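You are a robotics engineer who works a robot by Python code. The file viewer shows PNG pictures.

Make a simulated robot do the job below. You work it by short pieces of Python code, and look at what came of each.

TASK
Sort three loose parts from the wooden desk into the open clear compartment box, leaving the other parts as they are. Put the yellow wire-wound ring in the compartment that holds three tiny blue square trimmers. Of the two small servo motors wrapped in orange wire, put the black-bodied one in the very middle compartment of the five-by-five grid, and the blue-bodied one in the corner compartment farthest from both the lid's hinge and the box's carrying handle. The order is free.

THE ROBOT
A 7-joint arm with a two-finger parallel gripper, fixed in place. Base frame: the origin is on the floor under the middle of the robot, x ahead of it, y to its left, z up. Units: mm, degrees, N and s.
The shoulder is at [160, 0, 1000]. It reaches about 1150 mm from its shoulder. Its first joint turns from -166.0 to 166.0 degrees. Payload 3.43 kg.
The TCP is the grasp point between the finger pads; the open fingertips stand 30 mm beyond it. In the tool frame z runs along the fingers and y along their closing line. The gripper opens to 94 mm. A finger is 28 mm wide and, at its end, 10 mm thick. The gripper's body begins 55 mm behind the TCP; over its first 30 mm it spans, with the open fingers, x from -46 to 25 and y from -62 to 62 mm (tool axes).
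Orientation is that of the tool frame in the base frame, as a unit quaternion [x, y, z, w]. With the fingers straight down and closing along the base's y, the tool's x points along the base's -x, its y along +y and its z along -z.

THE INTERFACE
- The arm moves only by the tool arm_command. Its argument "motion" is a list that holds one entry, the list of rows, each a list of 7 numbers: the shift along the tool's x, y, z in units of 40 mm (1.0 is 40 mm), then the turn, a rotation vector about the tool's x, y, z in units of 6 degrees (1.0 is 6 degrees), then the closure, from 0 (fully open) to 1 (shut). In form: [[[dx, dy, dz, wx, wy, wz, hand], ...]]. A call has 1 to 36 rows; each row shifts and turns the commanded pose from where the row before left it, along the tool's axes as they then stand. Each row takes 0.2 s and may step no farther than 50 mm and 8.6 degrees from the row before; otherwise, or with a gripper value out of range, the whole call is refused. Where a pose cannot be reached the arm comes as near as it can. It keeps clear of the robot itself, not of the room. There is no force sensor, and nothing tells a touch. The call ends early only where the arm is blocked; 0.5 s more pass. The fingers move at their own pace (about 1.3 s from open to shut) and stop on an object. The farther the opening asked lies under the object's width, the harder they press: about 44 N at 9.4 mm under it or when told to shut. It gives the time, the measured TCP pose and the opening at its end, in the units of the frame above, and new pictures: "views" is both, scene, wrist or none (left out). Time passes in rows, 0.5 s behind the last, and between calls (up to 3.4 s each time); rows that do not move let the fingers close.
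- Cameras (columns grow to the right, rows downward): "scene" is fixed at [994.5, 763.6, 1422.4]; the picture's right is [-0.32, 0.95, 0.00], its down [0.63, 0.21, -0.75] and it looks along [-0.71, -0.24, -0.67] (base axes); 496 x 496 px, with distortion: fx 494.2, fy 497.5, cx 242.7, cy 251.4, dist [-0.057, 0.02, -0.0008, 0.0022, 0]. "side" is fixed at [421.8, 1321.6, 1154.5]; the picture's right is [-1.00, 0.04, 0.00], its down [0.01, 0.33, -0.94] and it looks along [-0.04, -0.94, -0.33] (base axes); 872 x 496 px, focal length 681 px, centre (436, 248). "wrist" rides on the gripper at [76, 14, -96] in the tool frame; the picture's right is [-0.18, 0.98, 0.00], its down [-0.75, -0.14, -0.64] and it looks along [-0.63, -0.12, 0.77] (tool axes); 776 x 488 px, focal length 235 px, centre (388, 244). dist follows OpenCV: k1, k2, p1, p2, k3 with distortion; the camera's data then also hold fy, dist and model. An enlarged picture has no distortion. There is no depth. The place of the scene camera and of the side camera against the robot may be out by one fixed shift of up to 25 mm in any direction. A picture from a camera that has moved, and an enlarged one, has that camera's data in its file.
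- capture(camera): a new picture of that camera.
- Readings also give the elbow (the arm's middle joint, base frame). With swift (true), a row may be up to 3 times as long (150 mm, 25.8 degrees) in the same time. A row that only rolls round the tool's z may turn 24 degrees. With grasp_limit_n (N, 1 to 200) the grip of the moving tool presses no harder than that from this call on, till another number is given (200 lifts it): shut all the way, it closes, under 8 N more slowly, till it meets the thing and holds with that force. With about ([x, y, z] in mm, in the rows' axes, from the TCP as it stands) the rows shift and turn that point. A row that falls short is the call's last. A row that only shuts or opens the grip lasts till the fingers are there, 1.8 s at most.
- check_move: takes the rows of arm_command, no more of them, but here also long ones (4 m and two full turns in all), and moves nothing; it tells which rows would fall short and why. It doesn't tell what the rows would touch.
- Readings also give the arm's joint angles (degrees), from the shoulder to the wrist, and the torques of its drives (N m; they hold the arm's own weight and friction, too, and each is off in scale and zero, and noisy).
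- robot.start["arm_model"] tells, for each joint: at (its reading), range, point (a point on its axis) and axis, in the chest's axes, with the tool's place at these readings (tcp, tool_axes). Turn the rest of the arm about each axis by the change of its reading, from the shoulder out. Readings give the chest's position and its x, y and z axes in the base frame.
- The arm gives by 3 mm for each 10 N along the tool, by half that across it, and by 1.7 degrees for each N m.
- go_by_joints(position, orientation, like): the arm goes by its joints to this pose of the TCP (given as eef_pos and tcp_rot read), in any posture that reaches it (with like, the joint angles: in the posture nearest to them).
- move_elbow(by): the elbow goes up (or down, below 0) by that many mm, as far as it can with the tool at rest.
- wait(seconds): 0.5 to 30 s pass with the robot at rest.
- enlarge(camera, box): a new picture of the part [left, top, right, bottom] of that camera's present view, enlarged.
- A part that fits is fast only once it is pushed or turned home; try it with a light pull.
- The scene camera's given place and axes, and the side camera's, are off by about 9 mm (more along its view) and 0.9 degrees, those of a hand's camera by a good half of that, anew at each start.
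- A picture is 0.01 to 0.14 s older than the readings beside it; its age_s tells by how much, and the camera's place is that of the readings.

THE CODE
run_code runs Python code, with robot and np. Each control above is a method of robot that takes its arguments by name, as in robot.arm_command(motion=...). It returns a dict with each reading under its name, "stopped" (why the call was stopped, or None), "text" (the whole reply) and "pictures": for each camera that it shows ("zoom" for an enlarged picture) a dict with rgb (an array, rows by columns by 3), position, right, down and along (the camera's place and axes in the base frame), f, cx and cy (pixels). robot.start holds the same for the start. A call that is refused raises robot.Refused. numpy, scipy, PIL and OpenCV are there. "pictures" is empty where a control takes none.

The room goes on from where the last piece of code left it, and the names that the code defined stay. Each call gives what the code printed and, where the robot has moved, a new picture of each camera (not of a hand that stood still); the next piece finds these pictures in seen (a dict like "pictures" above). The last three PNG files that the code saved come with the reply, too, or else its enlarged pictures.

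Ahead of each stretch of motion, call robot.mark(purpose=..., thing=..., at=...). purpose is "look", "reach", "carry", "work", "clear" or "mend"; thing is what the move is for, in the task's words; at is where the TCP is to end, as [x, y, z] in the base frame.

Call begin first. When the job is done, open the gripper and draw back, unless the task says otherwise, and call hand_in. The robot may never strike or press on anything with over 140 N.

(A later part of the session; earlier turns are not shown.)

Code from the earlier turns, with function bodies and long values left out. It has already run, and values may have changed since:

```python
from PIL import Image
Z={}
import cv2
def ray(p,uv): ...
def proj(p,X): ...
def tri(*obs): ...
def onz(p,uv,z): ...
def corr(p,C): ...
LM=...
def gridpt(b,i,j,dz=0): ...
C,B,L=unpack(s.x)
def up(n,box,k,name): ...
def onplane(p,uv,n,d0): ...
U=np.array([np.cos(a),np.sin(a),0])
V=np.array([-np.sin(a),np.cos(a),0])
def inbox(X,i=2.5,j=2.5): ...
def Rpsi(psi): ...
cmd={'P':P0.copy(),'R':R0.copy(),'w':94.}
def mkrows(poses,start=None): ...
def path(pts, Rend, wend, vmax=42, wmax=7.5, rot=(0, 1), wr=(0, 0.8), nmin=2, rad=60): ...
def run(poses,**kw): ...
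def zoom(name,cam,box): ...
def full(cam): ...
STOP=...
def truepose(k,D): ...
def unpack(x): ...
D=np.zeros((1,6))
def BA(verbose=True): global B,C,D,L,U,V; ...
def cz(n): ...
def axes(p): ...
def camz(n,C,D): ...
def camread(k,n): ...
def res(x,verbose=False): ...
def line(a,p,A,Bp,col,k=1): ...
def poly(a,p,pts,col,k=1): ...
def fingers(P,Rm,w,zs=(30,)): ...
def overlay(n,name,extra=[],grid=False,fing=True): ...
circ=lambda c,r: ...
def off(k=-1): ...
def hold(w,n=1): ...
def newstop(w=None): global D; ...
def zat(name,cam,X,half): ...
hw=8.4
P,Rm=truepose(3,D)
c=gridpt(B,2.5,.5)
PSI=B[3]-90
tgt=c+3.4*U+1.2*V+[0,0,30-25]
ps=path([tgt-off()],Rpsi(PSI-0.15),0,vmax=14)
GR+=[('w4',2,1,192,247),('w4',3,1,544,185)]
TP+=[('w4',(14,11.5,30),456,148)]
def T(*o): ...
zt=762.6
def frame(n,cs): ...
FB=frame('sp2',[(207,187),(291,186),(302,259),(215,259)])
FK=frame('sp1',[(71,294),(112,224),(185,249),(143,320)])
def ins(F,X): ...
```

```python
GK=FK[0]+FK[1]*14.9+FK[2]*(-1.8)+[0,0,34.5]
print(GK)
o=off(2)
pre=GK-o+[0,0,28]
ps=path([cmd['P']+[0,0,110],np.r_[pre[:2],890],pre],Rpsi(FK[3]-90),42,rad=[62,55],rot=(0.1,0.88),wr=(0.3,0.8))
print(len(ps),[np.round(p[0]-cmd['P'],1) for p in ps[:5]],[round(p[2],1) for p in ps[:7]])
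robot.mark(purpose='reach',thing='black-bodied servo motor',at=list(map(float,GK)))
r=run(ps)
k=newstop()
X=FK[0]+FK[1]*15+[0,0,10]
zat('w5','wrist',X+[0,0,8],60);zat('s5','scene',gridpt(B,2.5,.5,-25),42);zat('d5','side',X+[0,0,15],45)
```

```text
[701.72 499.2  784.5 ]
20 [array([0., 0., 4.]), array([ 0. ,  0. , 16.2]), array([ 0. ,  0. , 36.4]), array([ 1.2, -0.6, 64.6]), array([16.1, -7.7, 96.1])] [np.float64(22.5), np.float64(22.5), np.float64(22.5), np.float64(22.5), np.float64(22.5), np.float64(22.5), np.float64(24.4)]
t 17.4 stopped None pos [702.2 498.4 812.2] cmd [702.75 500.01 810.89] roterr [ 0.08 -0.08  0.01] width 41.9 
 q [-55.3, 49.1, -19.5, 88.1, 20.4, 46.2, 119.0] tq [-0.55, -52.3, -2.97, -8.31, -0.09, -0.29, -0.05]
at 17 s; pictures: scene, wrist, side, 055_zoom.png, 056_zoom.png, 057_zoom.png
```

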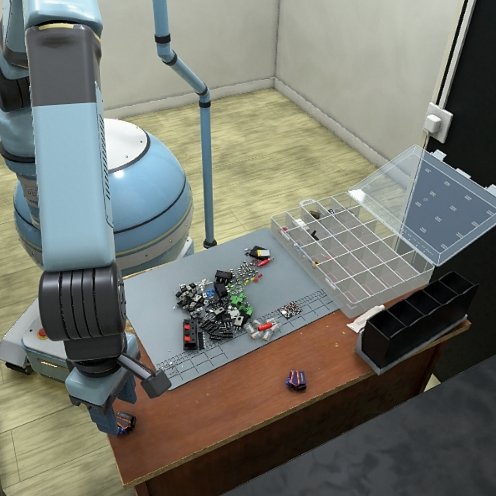

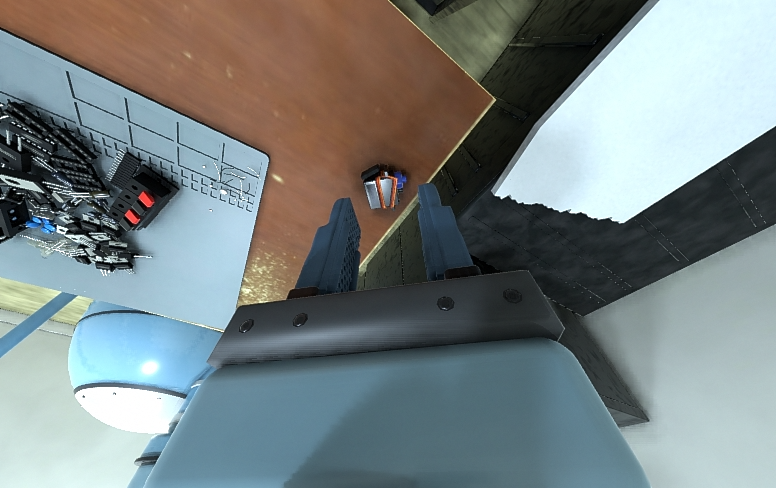

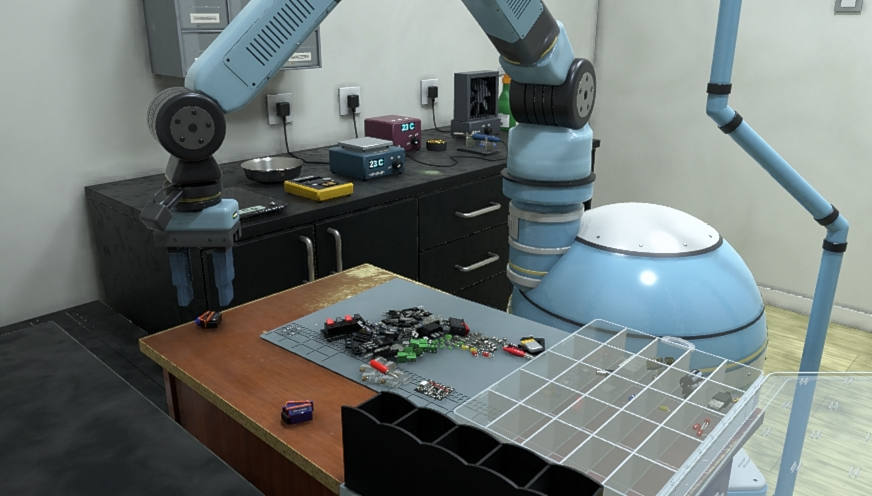

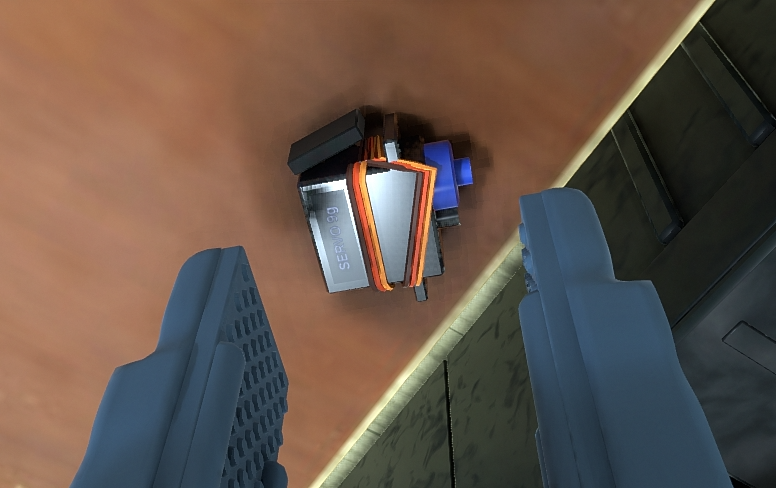

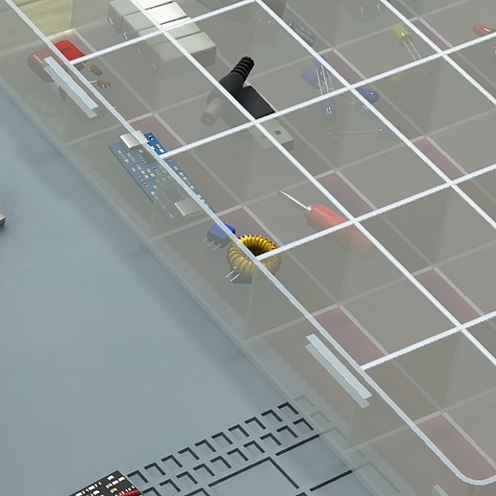

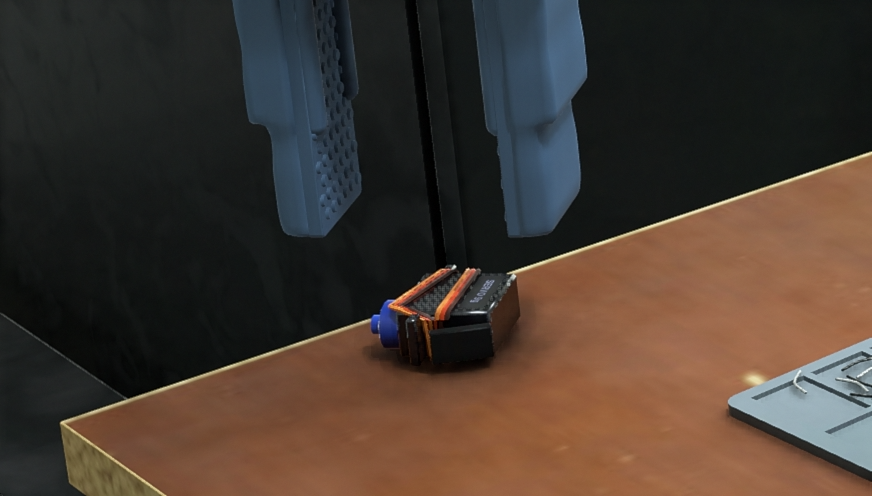

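```python
LM['black']=[('sp1',135,324),('dp1',207,208),('w5',437,168)]
LM['stain']+=[('W5',277.3,179)]
LM['speck']+=[('W5',210.8,211)]
LM['kc1']=[('sp1',112,224),('dp1',374,166),('w5',329,293)]
LM['deskc2']=[('d5',62,422),('W5',494.6,98.6),('d1',-2,312)][:2]
TP+=[('w5',(14,-21.5,30),242,246),('w5',(14,21.5,30),519,197),('d5',(14,21.5,30),324,237),('d5',(14,-21.5,30),508,237),('d5',(-14,21.5,30),362,192)]
BA()
def servo(F):
    f=lambda s,a,z:F[0]+F[1]*s+F[2]*a+[0,0,z]
    return [[f(0,-11.1,12.8),f(22,-11.1,12.8),f(22,11.1,12.8),f(0,11.1,12.8)],[f(16,-15.8,12.8),f(18.2,-15.8,12.8),f(18.2,16,12.8),f(16,16,12.8)],
    [f(-.6,11.8,10.4),f(-1.4,14.3,10.4),f(11.9,18.5,10.4),f(12.7,16,10.4)],[f(29.8,5.9+2.4*np.cos(t),7+2.4*np.sin(t)) for t in np.linspace(0,6.28,12)]]
FK=frame('sp1',[(71,294),(112,224),(185,249),(143,320)]);print(FK)
zat('w5b','wrist',FK[0]+FK[1]*15+[0,0,10],34)
overlay('w5b','a.png',servo(FK));overlay('d5','b.png',servo(FK))
```

```text
sgrip (14, -47, 30) [ 2.3  -3.11]
sgrip (-14, 47, 30) [-3.32 -1.92]
sgrip (-14, 57, 30) [-3.14  0.09]
wfL (14, -47, 30) [ 4.27 -1.51]
wfL (-14, -47, 30) [6.42 1.91]
wfR (-14, 47, 30) [-3.67 -7.19]
w1 (14, -19, 30) [ 5.05 -1.91]
w1 (-14, -19, 30) [ 4.41 -5.75]
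d1 (14, 19, 30) [ 2.23 -6.  ]
s1 (-14, -19, 30) [1.18 3.02]
s1 (-14, 29, 30) [0.86 3.17]
w3 (14, -8.4, 30) [ 4.66 -1.51]
w3 (14, 8.4, 30) [-3.96  0.26]
d3 (-14, 18.4, 30) [-4.17 -7.89]
s3 (-14, 8.4, 30) [-0.05 -5.49]
s3 (-14, -8.4, 30) [-3.63  1.68]
w2 (14, -8.4, 30) [ 6.18 -3.62]
w2 (14, 8.4, 30) [-4.86  0.09]
C {'scene': array([ 1.32, 11.02, -4.56,  0.65,  0.35, -0.38]), 'side': array([  0.91,  12.23, -11.13,  -0.33,   0.2 ,   0.91]), 'wrist': array([ 4.4 ,  1.77, -6.96,  0.04, -0.08,  0.25])} 
B [227.3  748.07 791.64  47.1   54.99  38.9 ]
0 true [ 360.85  394.69 1102.1 ] true-read [-0.05  0.09 -0.2  -0.02 -0.03 -0.13] true-cmd [-0.05  0.09 -0.2 ] [-0.02 -0.03 -0.13]
1 true [651.84 553.76 816.4 ] true-read [ 0.54 -0.24  0.   -0.01  0.02  0.1 ] true-cmd [-1.36 -1.04  1.4 ] [-0.25 -0.06  0.28]
2 true [658.27 557.38 781.9 ] true-read [ 0.47  0.28  0.8  -0.01  0.   -0.02] true-cmd [-0.91 -0.98  1.54] [-0.25 -0.08 -0.19]
3 true [286.12 697.65 839.75] true-read [-0.28 -0.25  0.95 -0.06 -0.04  0.1 ] true-cmd [-0.63 -0.35  1.6 ] [-0.1  -0.15  0.32]
4 true [285.21 698.44 796.37] true-read [ 0.01 -0.06  0.37  0.05  0.   -0.02] true-cmd [-1.21 -0.25  1.48] [-0.1  -0.06 -0.16]
5 true [702.16 499.09 812.55] true-read [-0.04  0.69  0.35 -0.03 -0.02  0.02] true-cmd [-0.6  -0.92  1.66] [ 0.05 -0.1   0.03]
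len 21.76115837633258 21.88028216911108 yaws -1.2742124178880276 -1.0158939421860396
(array([687.12, 501.24, 750.  ]), array([ 1.  , -0.02,  0.  ]), array([0.02, 1.  , 0.  ]), np.float64(-1.1447006260389339))
at 17 s; pictures: a.png, b.png
```

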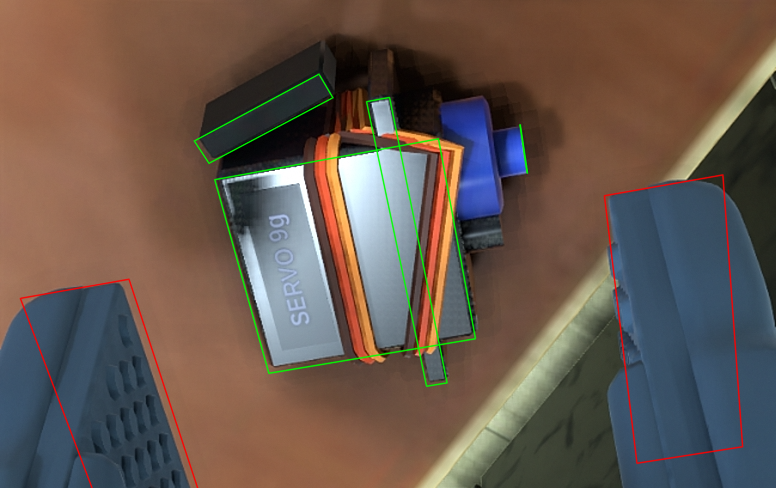

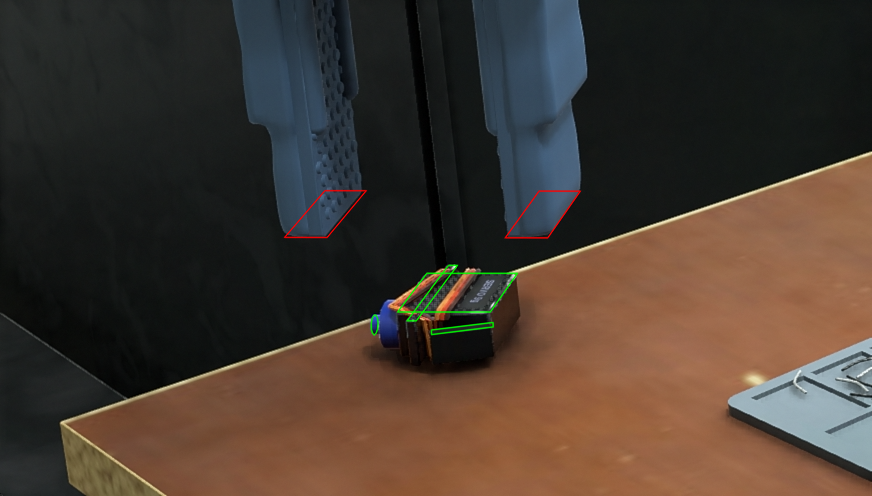

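```python
GK=FK[0]+FK[1]*14.9+FK[2]*(-1.9)+[0,0,34.0]
ps=path([GK-off()],Rpsi(FK[3]-90),39,vmax=14)
ps+=[(ps[-1][0],ps[-1][1],39),(ps[-1][0],ps[-1][1],0),(ps[-1][0],ps[-1][1],0)]
r=run(ps,grasp_limit_n=25)
k=newstop()
zat('w6','wrist',FK[0]+FK[1]*15+[0,0,10],42);zat('d6','side',FK[0]+FK[1]*15+[0,0,20],41)
for n in('w6','d6'): overlay(n,n+'.png',servo(FK))
```

```text
t 19.5 stopped None pos [702.3 499.2 783. ] cmd [702.58 499.96 782.34] roterr [0.08 0.08 0.17] width 29.0 
 q [-54.7, 51.4, -18.7, 88.0, 21.1, 44.3, 118.3] tq [-0.56, -52.83, -3.39, -8.17, -0.13, -0.2, -0.02]
at 20 s; pictures: scene, wrist, side, w6.png, d6.png
```

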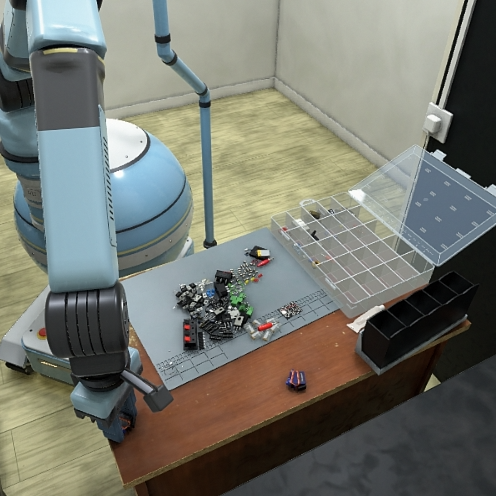

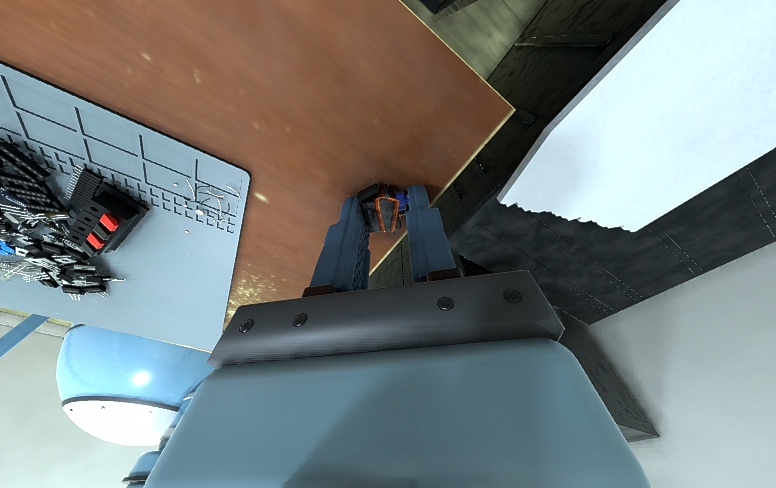

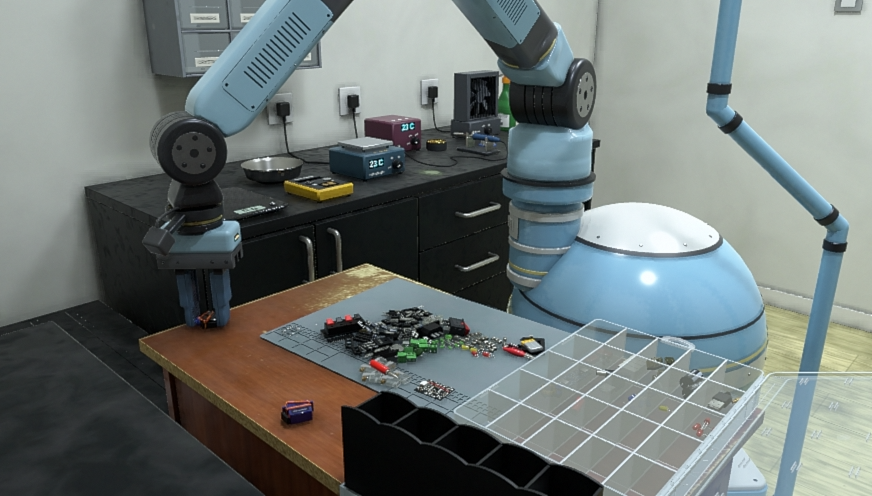

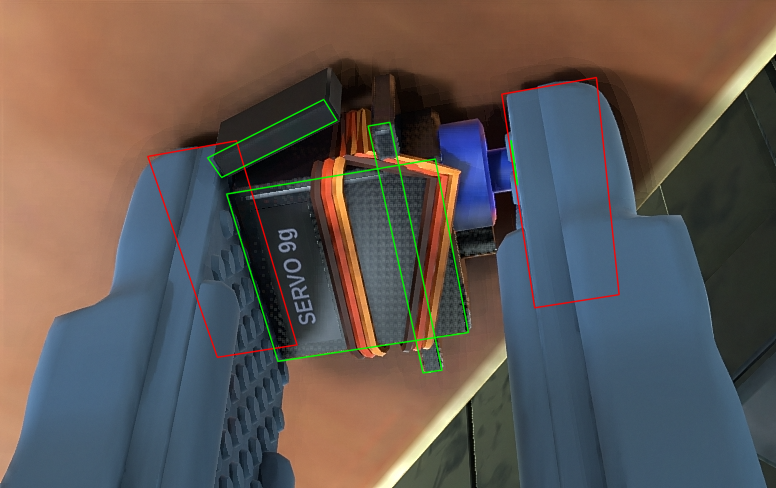

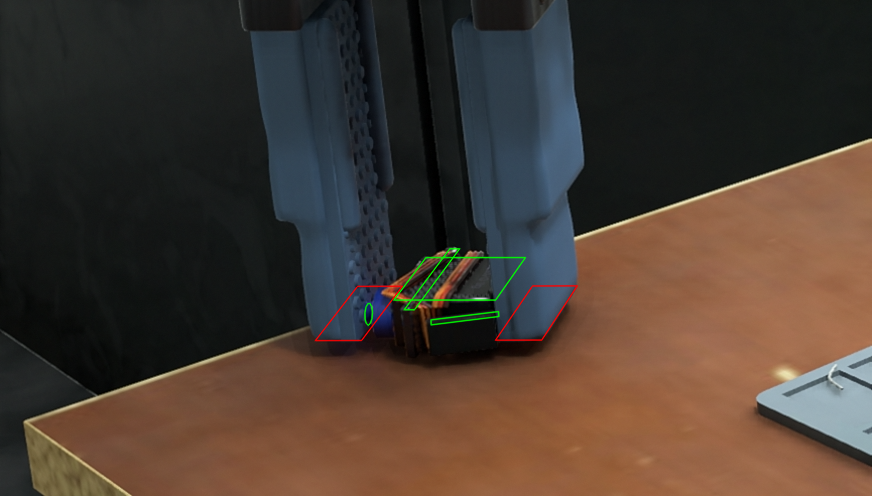

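```python
c=gridpt(B,2.5,2.5);PSI=B[3]-90
o=(off(3)+off(4))/2
tgt=c-3.2*V+[0,0,34+7]
robot.mark(purpose='carry',thing='black-bodied servo motor',at=list(map(float,c-3.2*V+[0,0,5.5])))
ps=path([cmd['P']+[0,0,105],np.r_[(tgt-o)[:2],895],tgt-o],Rpsi(PSI),0,rad=[70,50],rot=(0.08,0.85))
print(len(ps))
r=run(ps)
k=newstop()
zat('w7','wrist',c+[0,0,4],62);zat('s7','scene',c+[0,0,5],42);zat('d7','side',c+[0,0,5],45)
```

```text
21
t 24.1 stopped None pos [228.8 745.  830.7] cmd [230.57 746.19 831.1 ] roterr [ 0.04  0.11 -0.02] width 29.0 
 q [-90.1, 47.5, -8.4, 85.7, 8.7, 47.3, 121.3] tq [-0.35, -52.32, -0.96, -9.27, -0.08, -0.15, -0.02]
at 24 s; pictures: scene, wrist, side, 067_zoom.png, 068_zoom.png, 069_zoom.png
```

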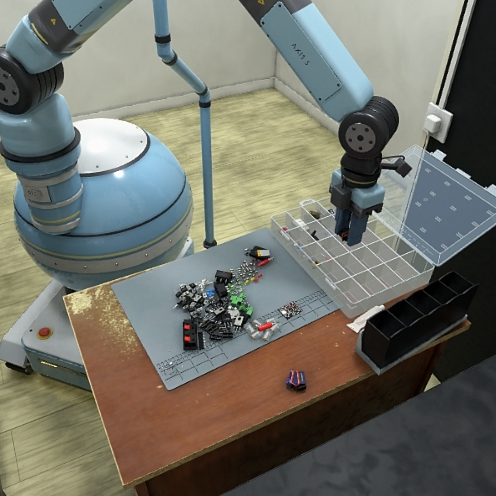

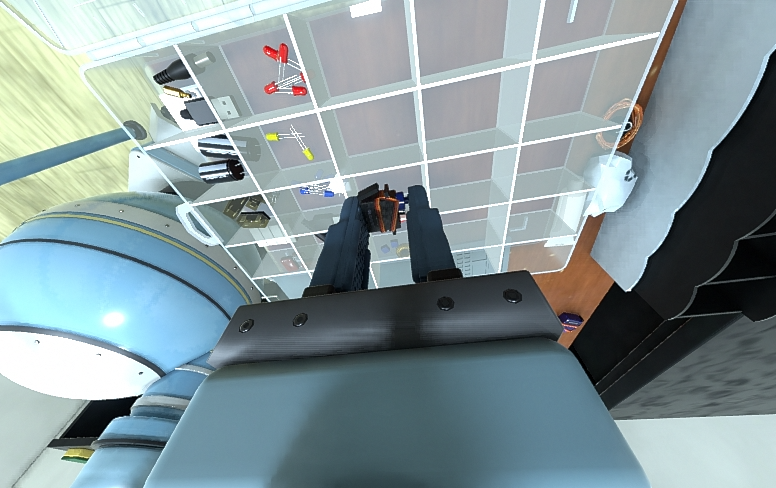

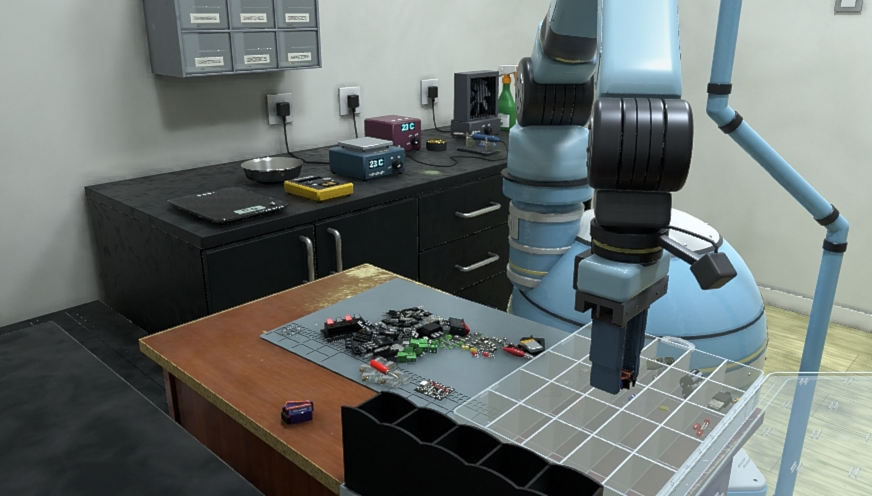

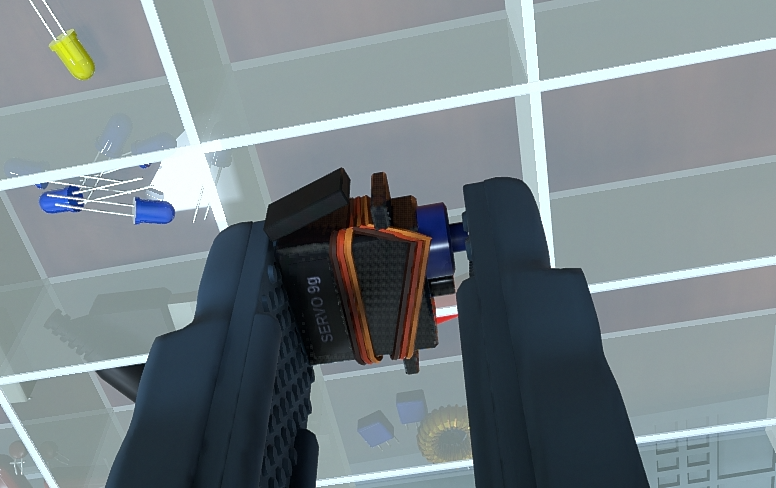

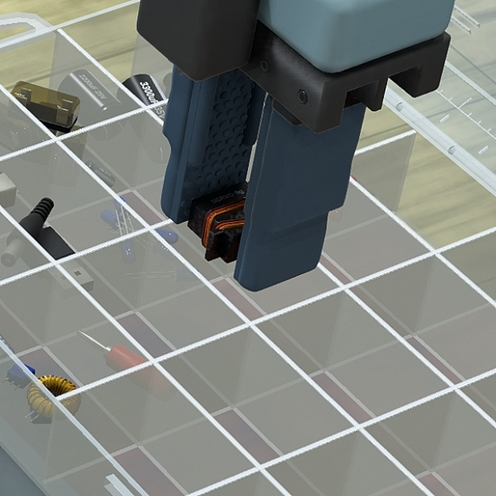

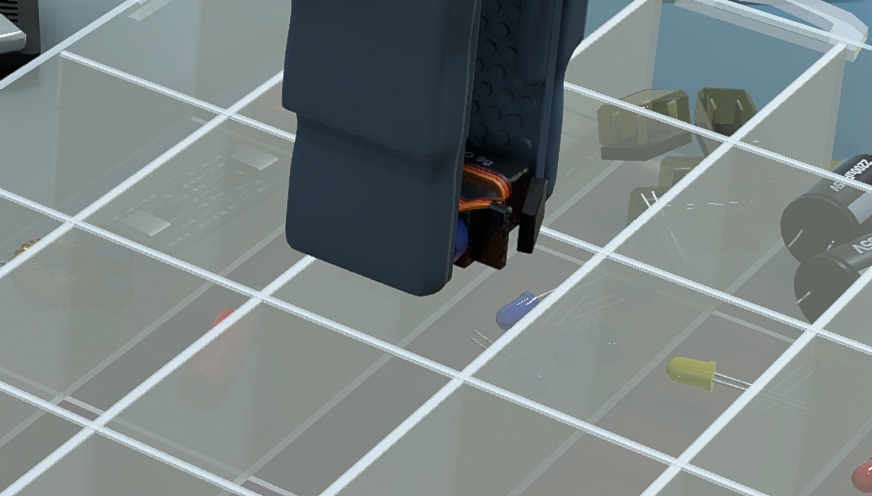

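```python
from scipy.ndimage import map_coordinates
def crossing(n,i,j):
    p=cz(n);g=Z[n]['rgb'].astype(float).min(2);h,w=g.shape;lines=[]
    for dirv,perp in((U,V),(V,U)):
        pts=[]
        for t in list(np.linspace(-12,-3.5,9))+list(np.linspace(3.5,12,9)):
            ss=np.linspace(-2.6,2.6,53);q=proj(p,gridpt(B,i,j)+t*dirv+ss[:,None]*perp)
            if q.min()<1 or q[:,0].max()>w-2 or q[:,1].max()>h-2: continue
            pr=map_coordinates(g,[q[:,1],q[:,0]],order=1);lo=max(pr[:6].mean(),pr[-6:].mean());hi=np.sort(pr)[-5]
            if hi-lo<18 or hi<190: continue
            m=pr>(lo+hi)/2+0.15*(hi-lo);idx=np.where(m)[0]
            if len(idx)<6 or len(idx)>26 or idx[-1]-idx[0]+1!=len(idx): continue
            pts.append(q[idx].mean(0))
        if len(pts)<7: return None
        vx,vy,x,y=cv2.fitLine(np.float32(pts),cv2.DIST_HUBER,0,.01,.01).ravel();lines.append((np.array([-vy,vx]),-vy*x+vx*y))
    return np.linalg.solve([l[0] for l in lines],[l[1] for l in lines])
def addgrid(n):
    global GR
    GR=[g for g in GR if g[0]!=n]
    for i in range(1,5):
        for j in range(1,5):
            q=crossing(n,i,j)
            if q is not None: GR.append((n,i,j,*q));print(n,i,j,q,q-proj(cz(n),gridpt(B,i,j))[0])
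for n,box in (('w7a',[220,60,460,211]),('w7b',[380,50,640,214]),('w7c',[400,150,580,263])): zoom(n,'wrist',box)['stop']=7
for n in('w7','w7a','w7b','w7c','s7','d7'): addgrid(n)
TP+=[('w7',(14,-15,30),266,220),('w7',(14,15,30),463,185)]
BA(False)
P,Rm=truepose(7,D);print('tcp',inbox(P),'yaw',np.degrees(np.arctan2(Rm[1,1],Rm[0,1]))-B[3])
def tool(X): return Rm.T@(X-P)
for k,o in {'pluglow':(('w7',343,169),('d7',533,252)),'plugtop':(('w7',343,193),('d7',534,219)),'tab2low':(('w7',385,173),('d7',503,268)),'tab1':(('w7',417,372),('s7',208,238)),'apex':(('w7',430,239),('d7',459,203))}.items():
    X,e=T(*o);print(k,tool(X),inbox(X),e)
for nm,uv,z in(('plug',(343,169),31.6),('plugtop',(343,193),23.6),('tab1',(412,373),21.2)):
    X=onplane(cz('w7'),uv,Rm[:,2],Rm[:,2]@P+z);print(nm,tool(X),inbox(X))
for n in('w7','s7','d7'): overlay(n,n+'.png',grid=True)
```

```text
w7 2 3 [196.55 148.87] [-3.61 -6.25]
w7 3 3 [533.87  86.83] [-3.32 -5.54]
w7a 1 3 [133.83 427.25] [-3.63 -5.75]
w7a 1 4 [ 16.95 229.12] [-4.08 -7.32]
w7a 2 3 [387.39 380.45] [-3.12 -5.43]
w7a 2 4 [313.72 162.93] [-3.08 -6.8 ]
w7a 3 3 [664.43 329.87] [-2.81 -4.49]
w7a 3 4 [643.3   89.47] [-2.61 -6.01]
w7b 3 3 [136.74 333.5 ] [-2.56 -4.18]
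w7b 3 4 [117.2  112.13] [-2.46 -5.61]
w7b 4 2 [388.58 453.26] [-2.8  -2.85]
w7b 4 3 [416.53 281.93] [-2.61 -3.65]
w7b 4 4 [456.64  36.46] [-2.26 -4.76]
w7c 3 3 [110.28  52.45] [-3.62 -6.09]
w7c 4 1 [445.44 409.08] [-4.03 -3.24]
w7c 4 2 [475.46 226.21] [-3.66 -3.9 ]
s7 1 2 [ 55.4  139.11] [-0.47  0.54]
s7 1 3 [145.33 107.82] [-0.55  0.88]
s7 2 1 [ 54.61 262.61] [-0.79 -0.03]
s7 2 2 [149.02 227.91] [-0.99  0.33]
s7 3 1 [153.16 360.94] [-1.42 -0.26]
s7 3 2 [249.69 323.47] [-1.59  0.14]
s7 3 3 [343.45 287.07] [-1.65  0.49]
s7 3 4 [434.53 251.76] [-1.64  0.85]
s7 4 1 [259.53 467.2 ] [-2.18 -0.45]
s7 4 2 [358.31 426.53] [-2.22 -0.08]
s7 4 3 [453.99 387.18] [-2.31  0.34]
d7 1 3 [731.64 140.51] [-0.01  0.74]
d7 2 1 [227.44 112.59] [ 0.48 -0.06]
d7 2 3 [604.66 251.53] [-0.6   0.85]
d7 2 4 [814.16 328.65] [-1.24  1.3 ]
d7 3 1 [ 73.82 220.58] [0.05 0.08]
d7 3 2 [261.04 295.37] [-0.47  0.39]
d7 3 3 [462.32 375.99] [-1.15  0.9 ]
d7 3 4 [679.37 462.86] [-1.95  1.35]
d7 4 2 [ 94.13 425.42] [-0.85  0.35]
C {'scene': array([ 2.15, 10.24, -4.51,  0.7 ,  0.4 , -0.43]), 'side': array([  1.12,  12.35, -10.03,  -0.26,   0.21,   0.89]), 'wrist': array([ 4.33,  1.81, -6.94,  0.03, -0.05,  0.27])} 
B [227.18 748.3  791.75  47.01  54.96  38.89]
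0 true [ 360.75  394.62 1102.11] true-read [-0.15  0.02 -0.19 -0.01 -0.03 -0.12] true-cmd [-0.15  0.02 -0.19] [-0.01 -0.03 -0.12]
1 true [651.82 553.75 816.33] true-read [ 0.52 -0.25 -0.07 -0.01  0.02  0.09] true-cmd [-1.38 -1.05  1.33] [-0.25 -0.06  0.27]
2 true [658.24 557.37 781.8 ] true-read [ 0.44  0.27  0.7  -0.01  0.   -0.02] true-cmd [-0.94 -0.98  1.44] [-0.25 -0.08 -0.2 ]
3 true [285.92 697.76 839.79] true-read [-0.48 -0.14  0.99 -0.05 -0.04  0.06] true-cmd [-0.83 -0.25  1.64] [-0.1  -0.14  0.28]
4 true [285.05 698.49 796.32] true-read [-0.15 -0.01  0.32  0.05  0.   -0.03] true-cmd [-1.37 -0.2   1.43] [-0.1  -0.06 -0.16]
5 true [702.13 499.1  812.46] true-read [-0.07  0.7   0.26 -0.03 -0.02  0.02] true-cmd [-0.62 -0.91  1.57] [ 0.05 -0.1   0.03]
6 true [701.96 499.31 783.66] true-read [-0.34  0.11  0.66 -0.09  0.06 -0.03] true-cmd [-0.61 -0.65  1.32] [-0.01  0.14  0.14]
7 true [229.6  745.22 831.97] true-read [ 0.8   0.22  1.27 -0.03  0.02  0.09] true-cmd [-0.97 -0.97  0.87] [0.01 0.13 0.07]
tcp [-0.61 -3.87 40.22] yaw 0.16283981626330757
pluglow [19.86 -2.76 30.99] [-3.47 16.04  9.27] [0.2, 0.2]
plugtop [19.25 -2.7  24.46] [-3.4  15.42 15.8 ] [0.4, 0.4]
tab2low [17.31  3.36 32.46] [ 2.66 13.5   7.79] [0.3, 0.3]
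tab1 [-15.98   2.28  23.18] [  1.69 -19.8   17.01] [0.4, 0.4]
apex [11.04  9.17 19.75] [ 8.5   7.24 20.48] [0.2, 0.2]
plug [19.33 -2.82 31.6 ] [-3.53 15.51  8.66]
plugtop [19.23 -2.55 23.6 ] [-3.24 15.4  16.66]
tab1 [-14.22   2.    21.2 ] [  1.4  -18.04  19.  ]
at 24 s; pictures: w7.png, s7.png, d7.png
```

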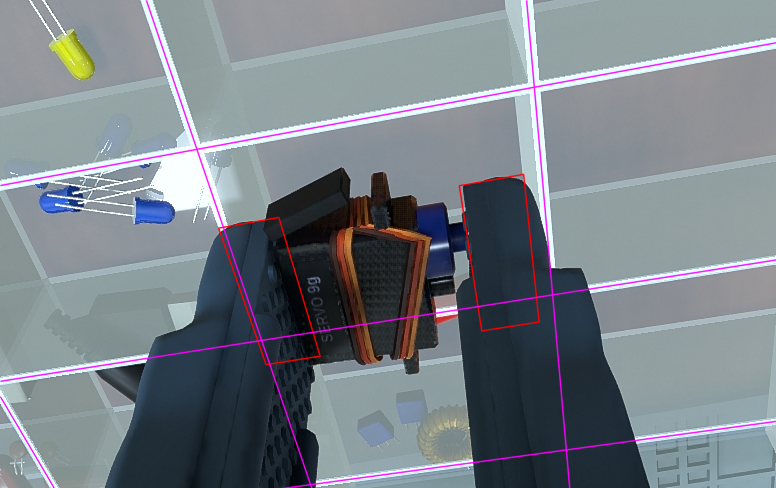

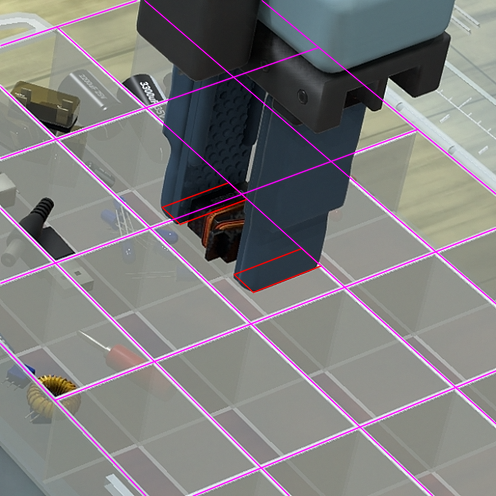

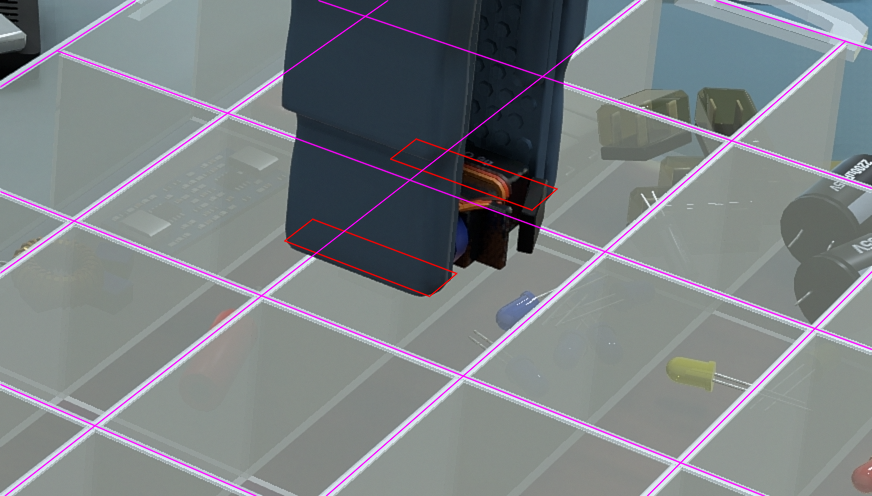

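```python
c=gridpt(B,2.5,2.5)
xy=cmd['P']+0.75*U+0.95*V
z1=c[2]+30-5-off()[2]
ps=[(np.r_[xy[:2],cmd['P'][2]-2],cmd['R'],0)]+[(np.r_[xy[:2],z],cmd['R'],0) for z in np.linspace(cmd['P'][2]-2,z1,4)[1:]]
r=run(ps)
k=newstop()
zat('w8','wrist',c+[0,0,0],62);zat('s8','scene',c+[0,0,0],42);zat('d8','side',c+[0,0,0],45)
zoom('w8a','wrist',[230,90,470,241])['stop']=k;zoom('w8b','wrist',[390,80,630,231])['stop']=k
import io,contextlib
with contextlib.redirect_stdout(io.StringIO()):
    for n in('w8','w8a','w8b'): addgrid(n)
    BA(False)
P,Rm=truepose(k,D);print('tcp',inbox(P),'yaw',np.degrees(np.arctan2(Rm[1,1],Rm[0,1]))-B[3],'off',off())
for n in('w8','s8','d8'): Image.fromarray(Z[n]['rgb']).save(n+'.png')
```

```text
t 25.2 stopped None pos [231.3 746.8 816.8] cmd [230.38 747.38 815.88] roterr [ 0.04  0.11 -0.02] width 29.0 
 q [-89.9, 48.6, -8.3, 85.5, 8.8, 46.4, 121.1] tq [-0.52, -53.22, -0.72, -8.82, -0.12, -0.24, -0.04]
tcp [ 1.1  -3.52 26.23] yaw 0.14081469269865465 off [ 0.05 -0.75  1.84]
at 25 s; pictures: scene, wrist, side, w8.png, s8.png, d8.png
```

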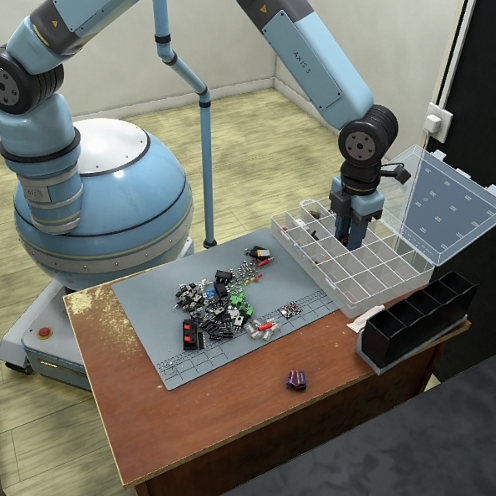

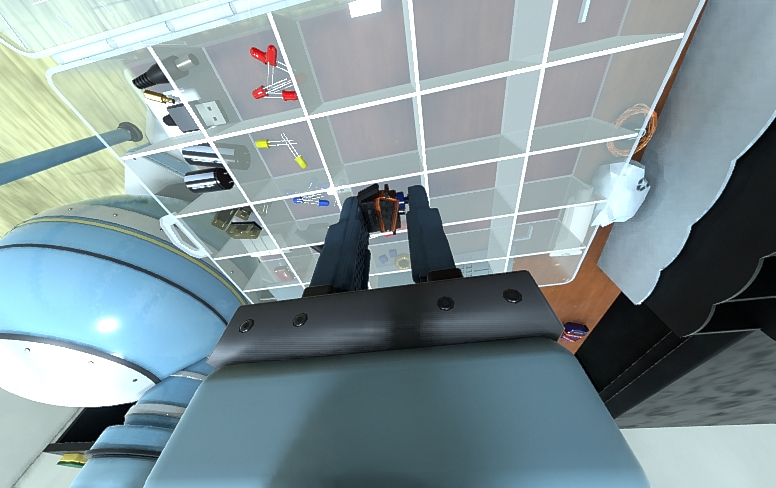

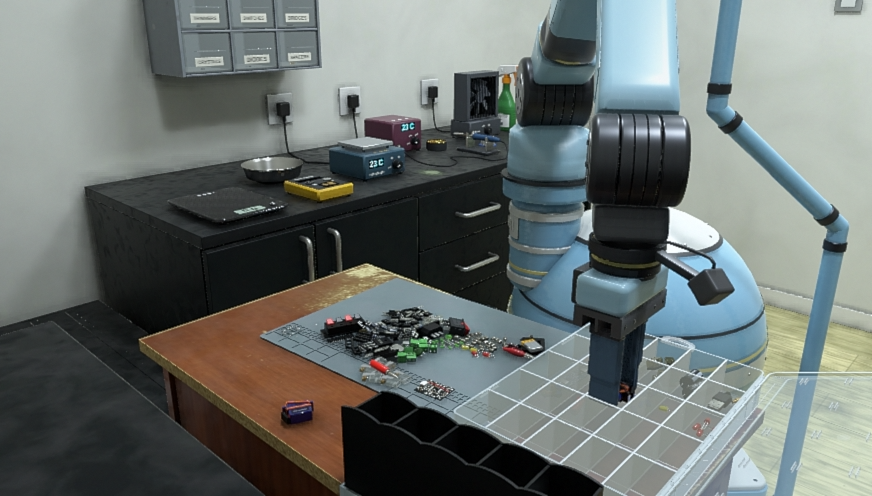

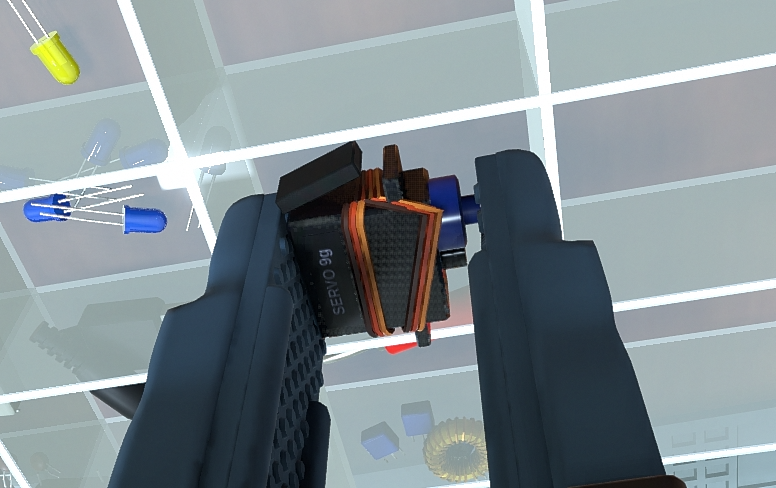

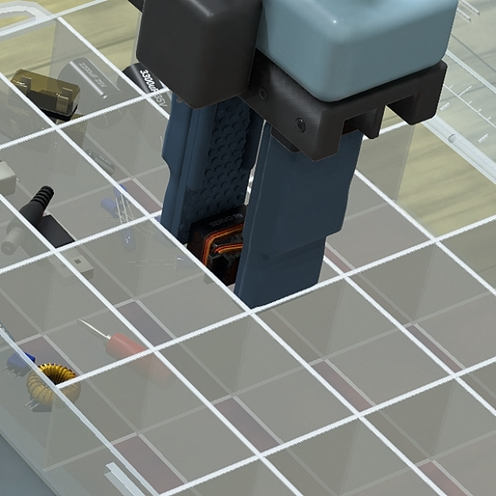

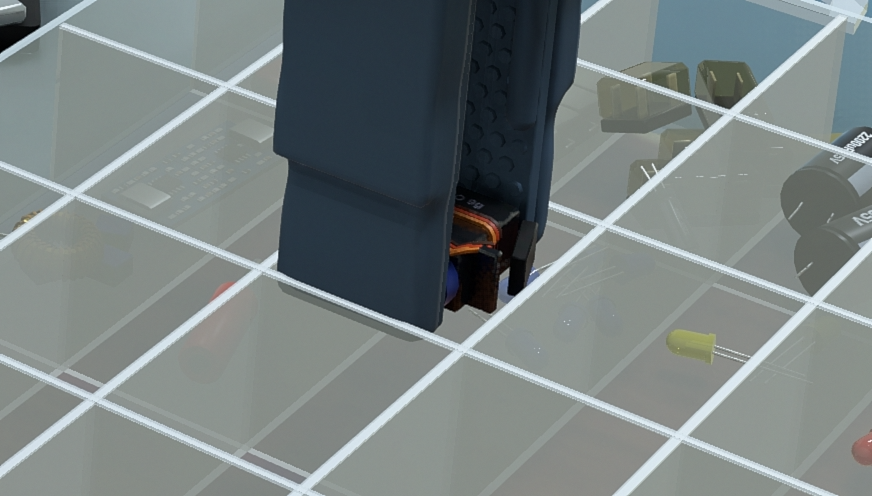

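```python
tgt=cmd['P']-0.8*U+0.6*V+[0,0,-21.2]
r=run(path([tgt],cmd['R'],0,vmax=9))
def measure(c,i,j,boxes):
    k=newstop()
    zat('w%d'%k,'wrist',c,62);zat('s%d'%k,'scene',c,42);zat('d%d'%k,'side',c,45)
    ns=['w%d'%k]
    for m,b in enumerate(boxes):
        n='w%d_%d'%(k,m);zoom(n,'wrist',b)['stop']=k;ns.append(n)
    with contextlib.redirect_stdout(io.StringIO()):
        for n in ns: addgrid(n)
        BA(False)
    print('n grid',sum(g[0] in ns for g in GR))
    P,Rm=truepose(k,D);print('tcp',inbox(P,i,j),'yaw',np.degrees(np.arctan2(Rm[1,1],Rm[0,1]))-B[3],'off',off())
    for n in 'wsd': Image.fromarray(Z[n+str(k)]['rgb']).save(n+'%d.png'%k)
    return k
k=measure(c+[0,0,-15],2.5,2.5,[[210,100,470,264],[390,90,650,254]])
```

```text
t 26.5 stopped None pos [230.2 747.  794.6] cmd [229.4  747.21 794.68] roterr [ 0.04  0.11 -0.02] width 29.0 
 q [-89.8, 50.3, -8.1, 85.5, 9.1, 44.7, 121.0] tq [-0.88, -53.98, -0.76, -8.72, -0.08, -0.14, -0.01]
n grid 10
tcp [ 0.81 -2.64  4.1 ] yaw 0.15226126886872748 off [ 0.27 -0.23  0.8 ]
at 26 s; pictures: scene, wrist, side, w9.png, s9.png, d9.png
```

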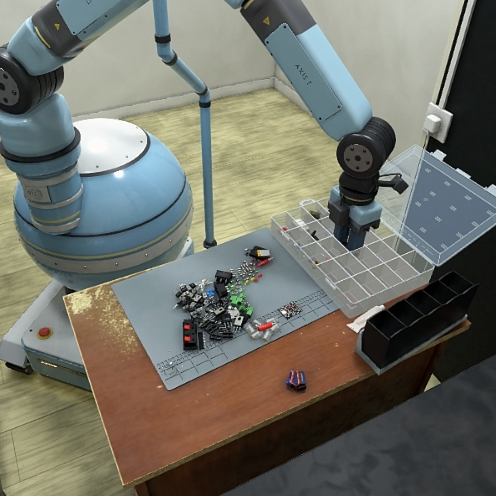

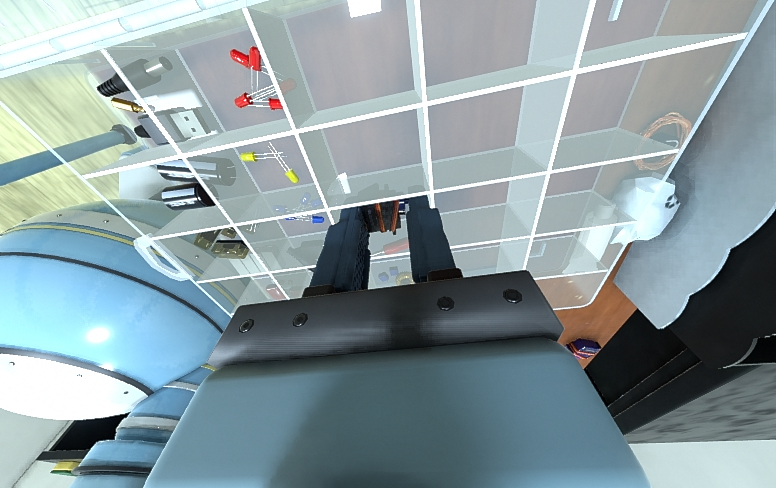

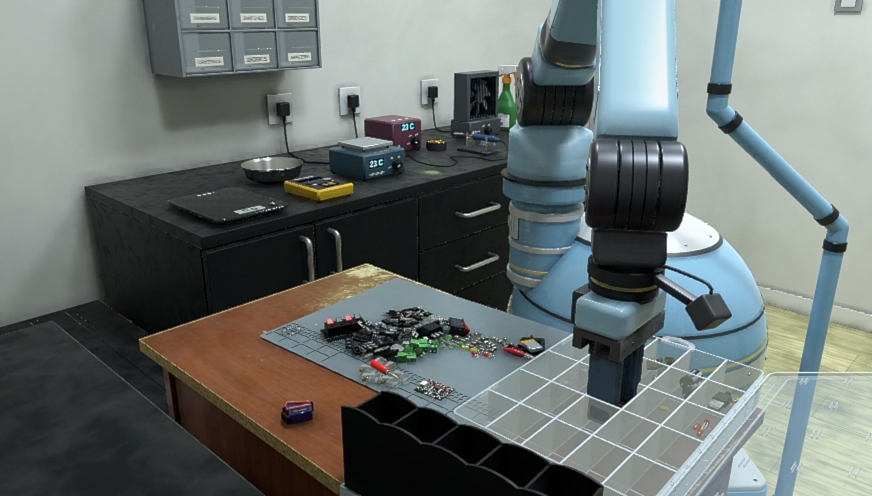

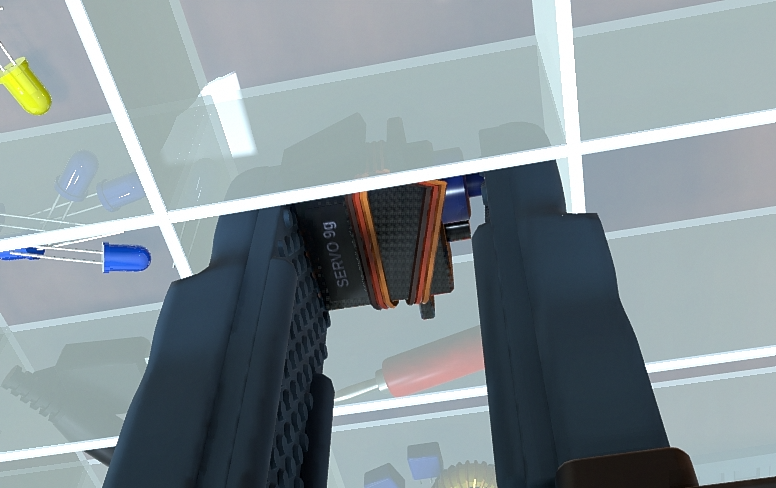

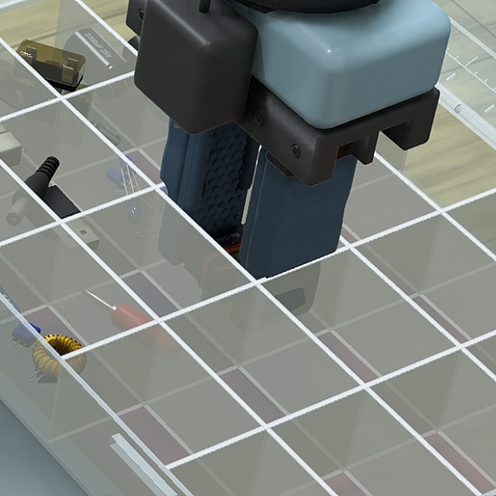

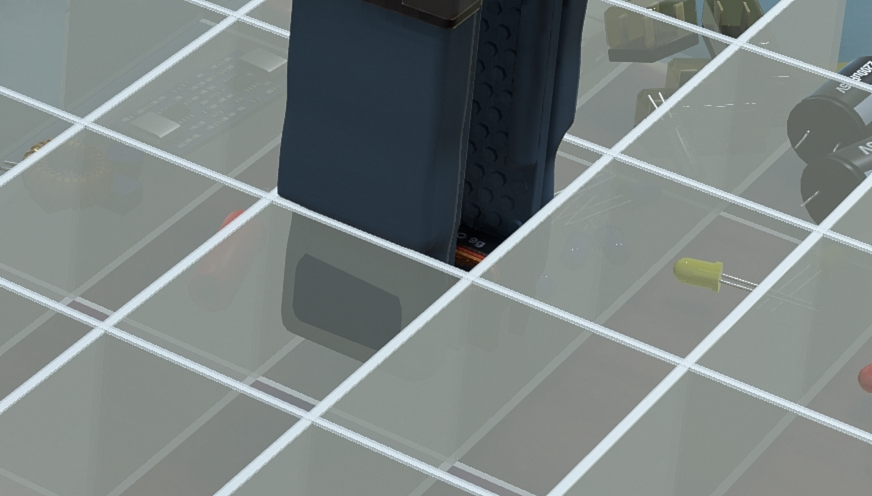

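```python
for n in('s9','d9'):
    p=cz(n);out=[]
    for i in range(1,5):
        for j in range(1,5):
            q=crossing(n,i,j)
            if q is not None: out.append(inbox(onz(p,q,B[2]),i,j)[:2])
    print(n,np.mean(out,0),len(out))
def prof(n,k,name,box,kk=3):
    p=cz(n);P,Rm=truepose(k,D);w=STOP[k]['w']
    a=cv2.resize(Z[n]['rgb'],None,fx=kk,fy=kk,interpolation=cv2.INTER_CUBIC);a=np.clip(255*(a/255.)**0.7,0,255).astype(np.uint8)
    for s in(-1,1):
        for x in(-14,14):
            poly(a,p,[P+Rm@np.array([x,s*y,z]) for y,z in[(w/2,30),(w/2+10,30),(w/2+10,2),(w/2,2)]],(255,0,0) if x>0 else (255,255,0),kk)
    Image.fromarray(a[box[1]*kk:box[3]*kk,box[0]*kk:box[2]*kk]).save(name)
prof('d5',5,'a.png',(230,60,600,260));prof('d6',6,'b.png',(250,170,600,370));prof('w7',7,'c.png',(140,150,610,400),2)
```

```text
s9 [-0.02 -0.2 ] 10
d9 [ 0.04 -0.01] 10
at 26 s; pictures: a.png, b.png, c.png
```

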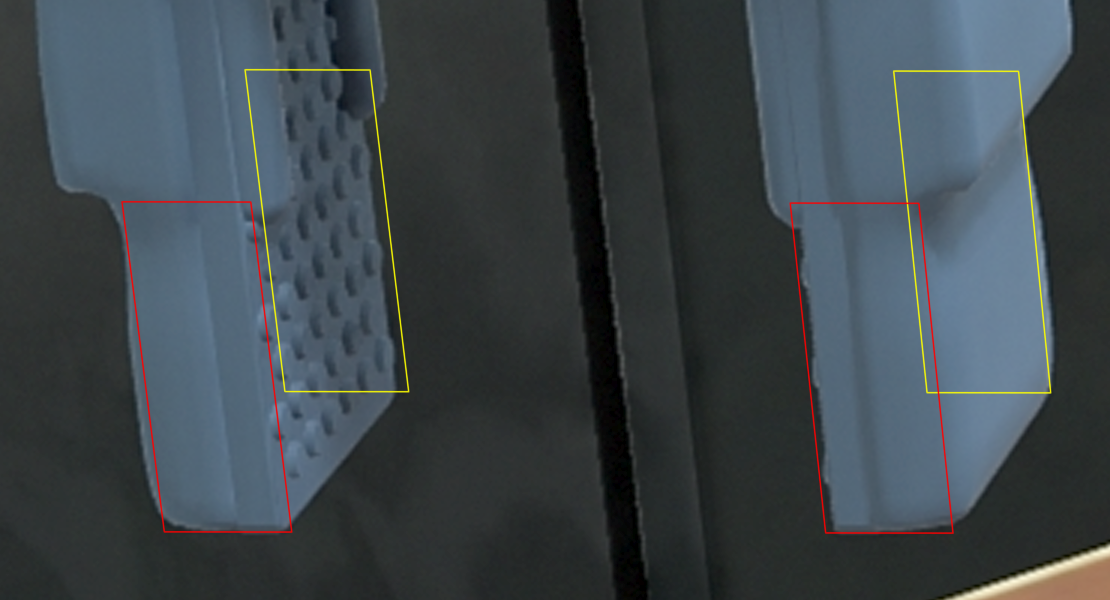

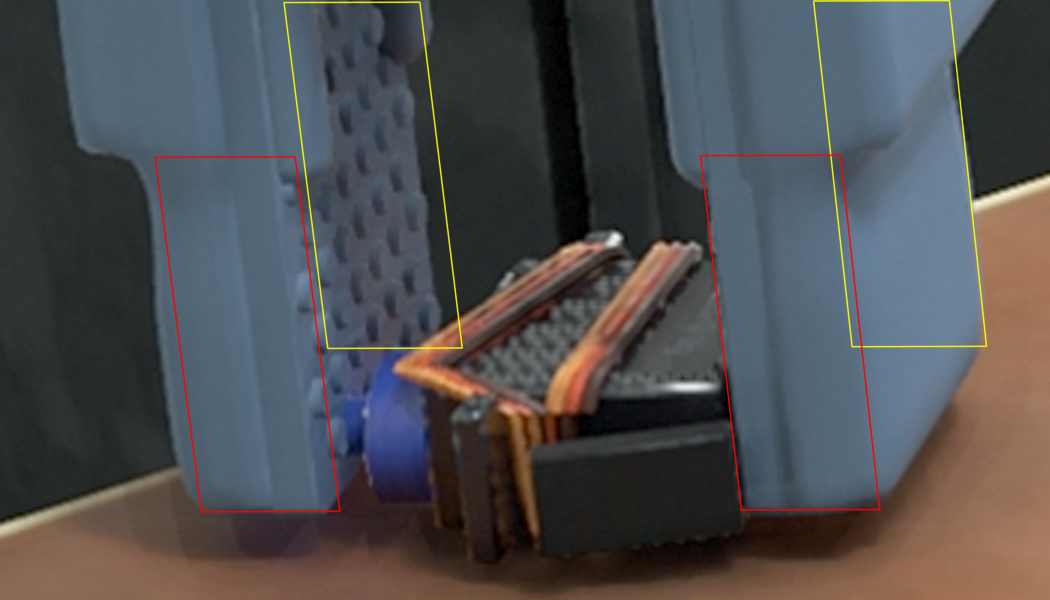

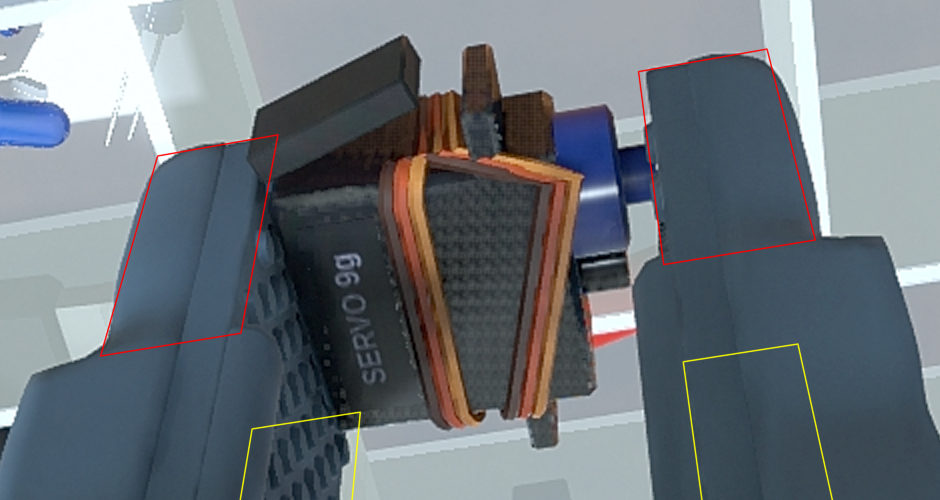

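```python
robot.mark(purpose='clear',thing='black-bodied servo motor',at=list(map(float,c-2.7*V+[0,0,4.5])))
p=cmd['P']-0.9*U+[0,0,0.4]
r=run([(p,cmd['R'],0),(p,cmd['R'],32.2),(p,cmd['R'],32.2)])
k=measure(c+[0,0,-15],2.5,2.5,[[210,100,470,264],[390,90,650,254]])
def boxshift(k):
    for n in('s%d'%k,'d%d'%k):
        p=cz(n);out=[]
        for i in range(1,5):
            for j in range(1,5):
                q=crossing(n,i,j)
                if q is not None: out.append(inbox(onz(p,q,B[2]),i,j)[:2])
        print(n,np.mean(out,0),len(out))
boxshift(k)
```

```text
t 27.2 stopped None pos [228.4 746.7 796. ] cmd [228.79 746.55 795.08] roterr [ 0.04  0.11 -0.02] width 31.8 
 q [-89.9, 50.2, -8.1, 85.6, 9.1, 44.7, 121.1] tq [-1.02, -53.02, -0.89, -8.64, -0.16, -0.17, -0.02]
n grid 10
tcp [ 0.22 -2.21  4.83] yaw 0.12994211558196156 off [0.18 0.23 1.13]
s10 [-0.4  -0.14] 10
d10 [-0.26  0.08] 10
at 27 s; pictures: scene, wrist, side, w10.png, s10.png, d10.png
```

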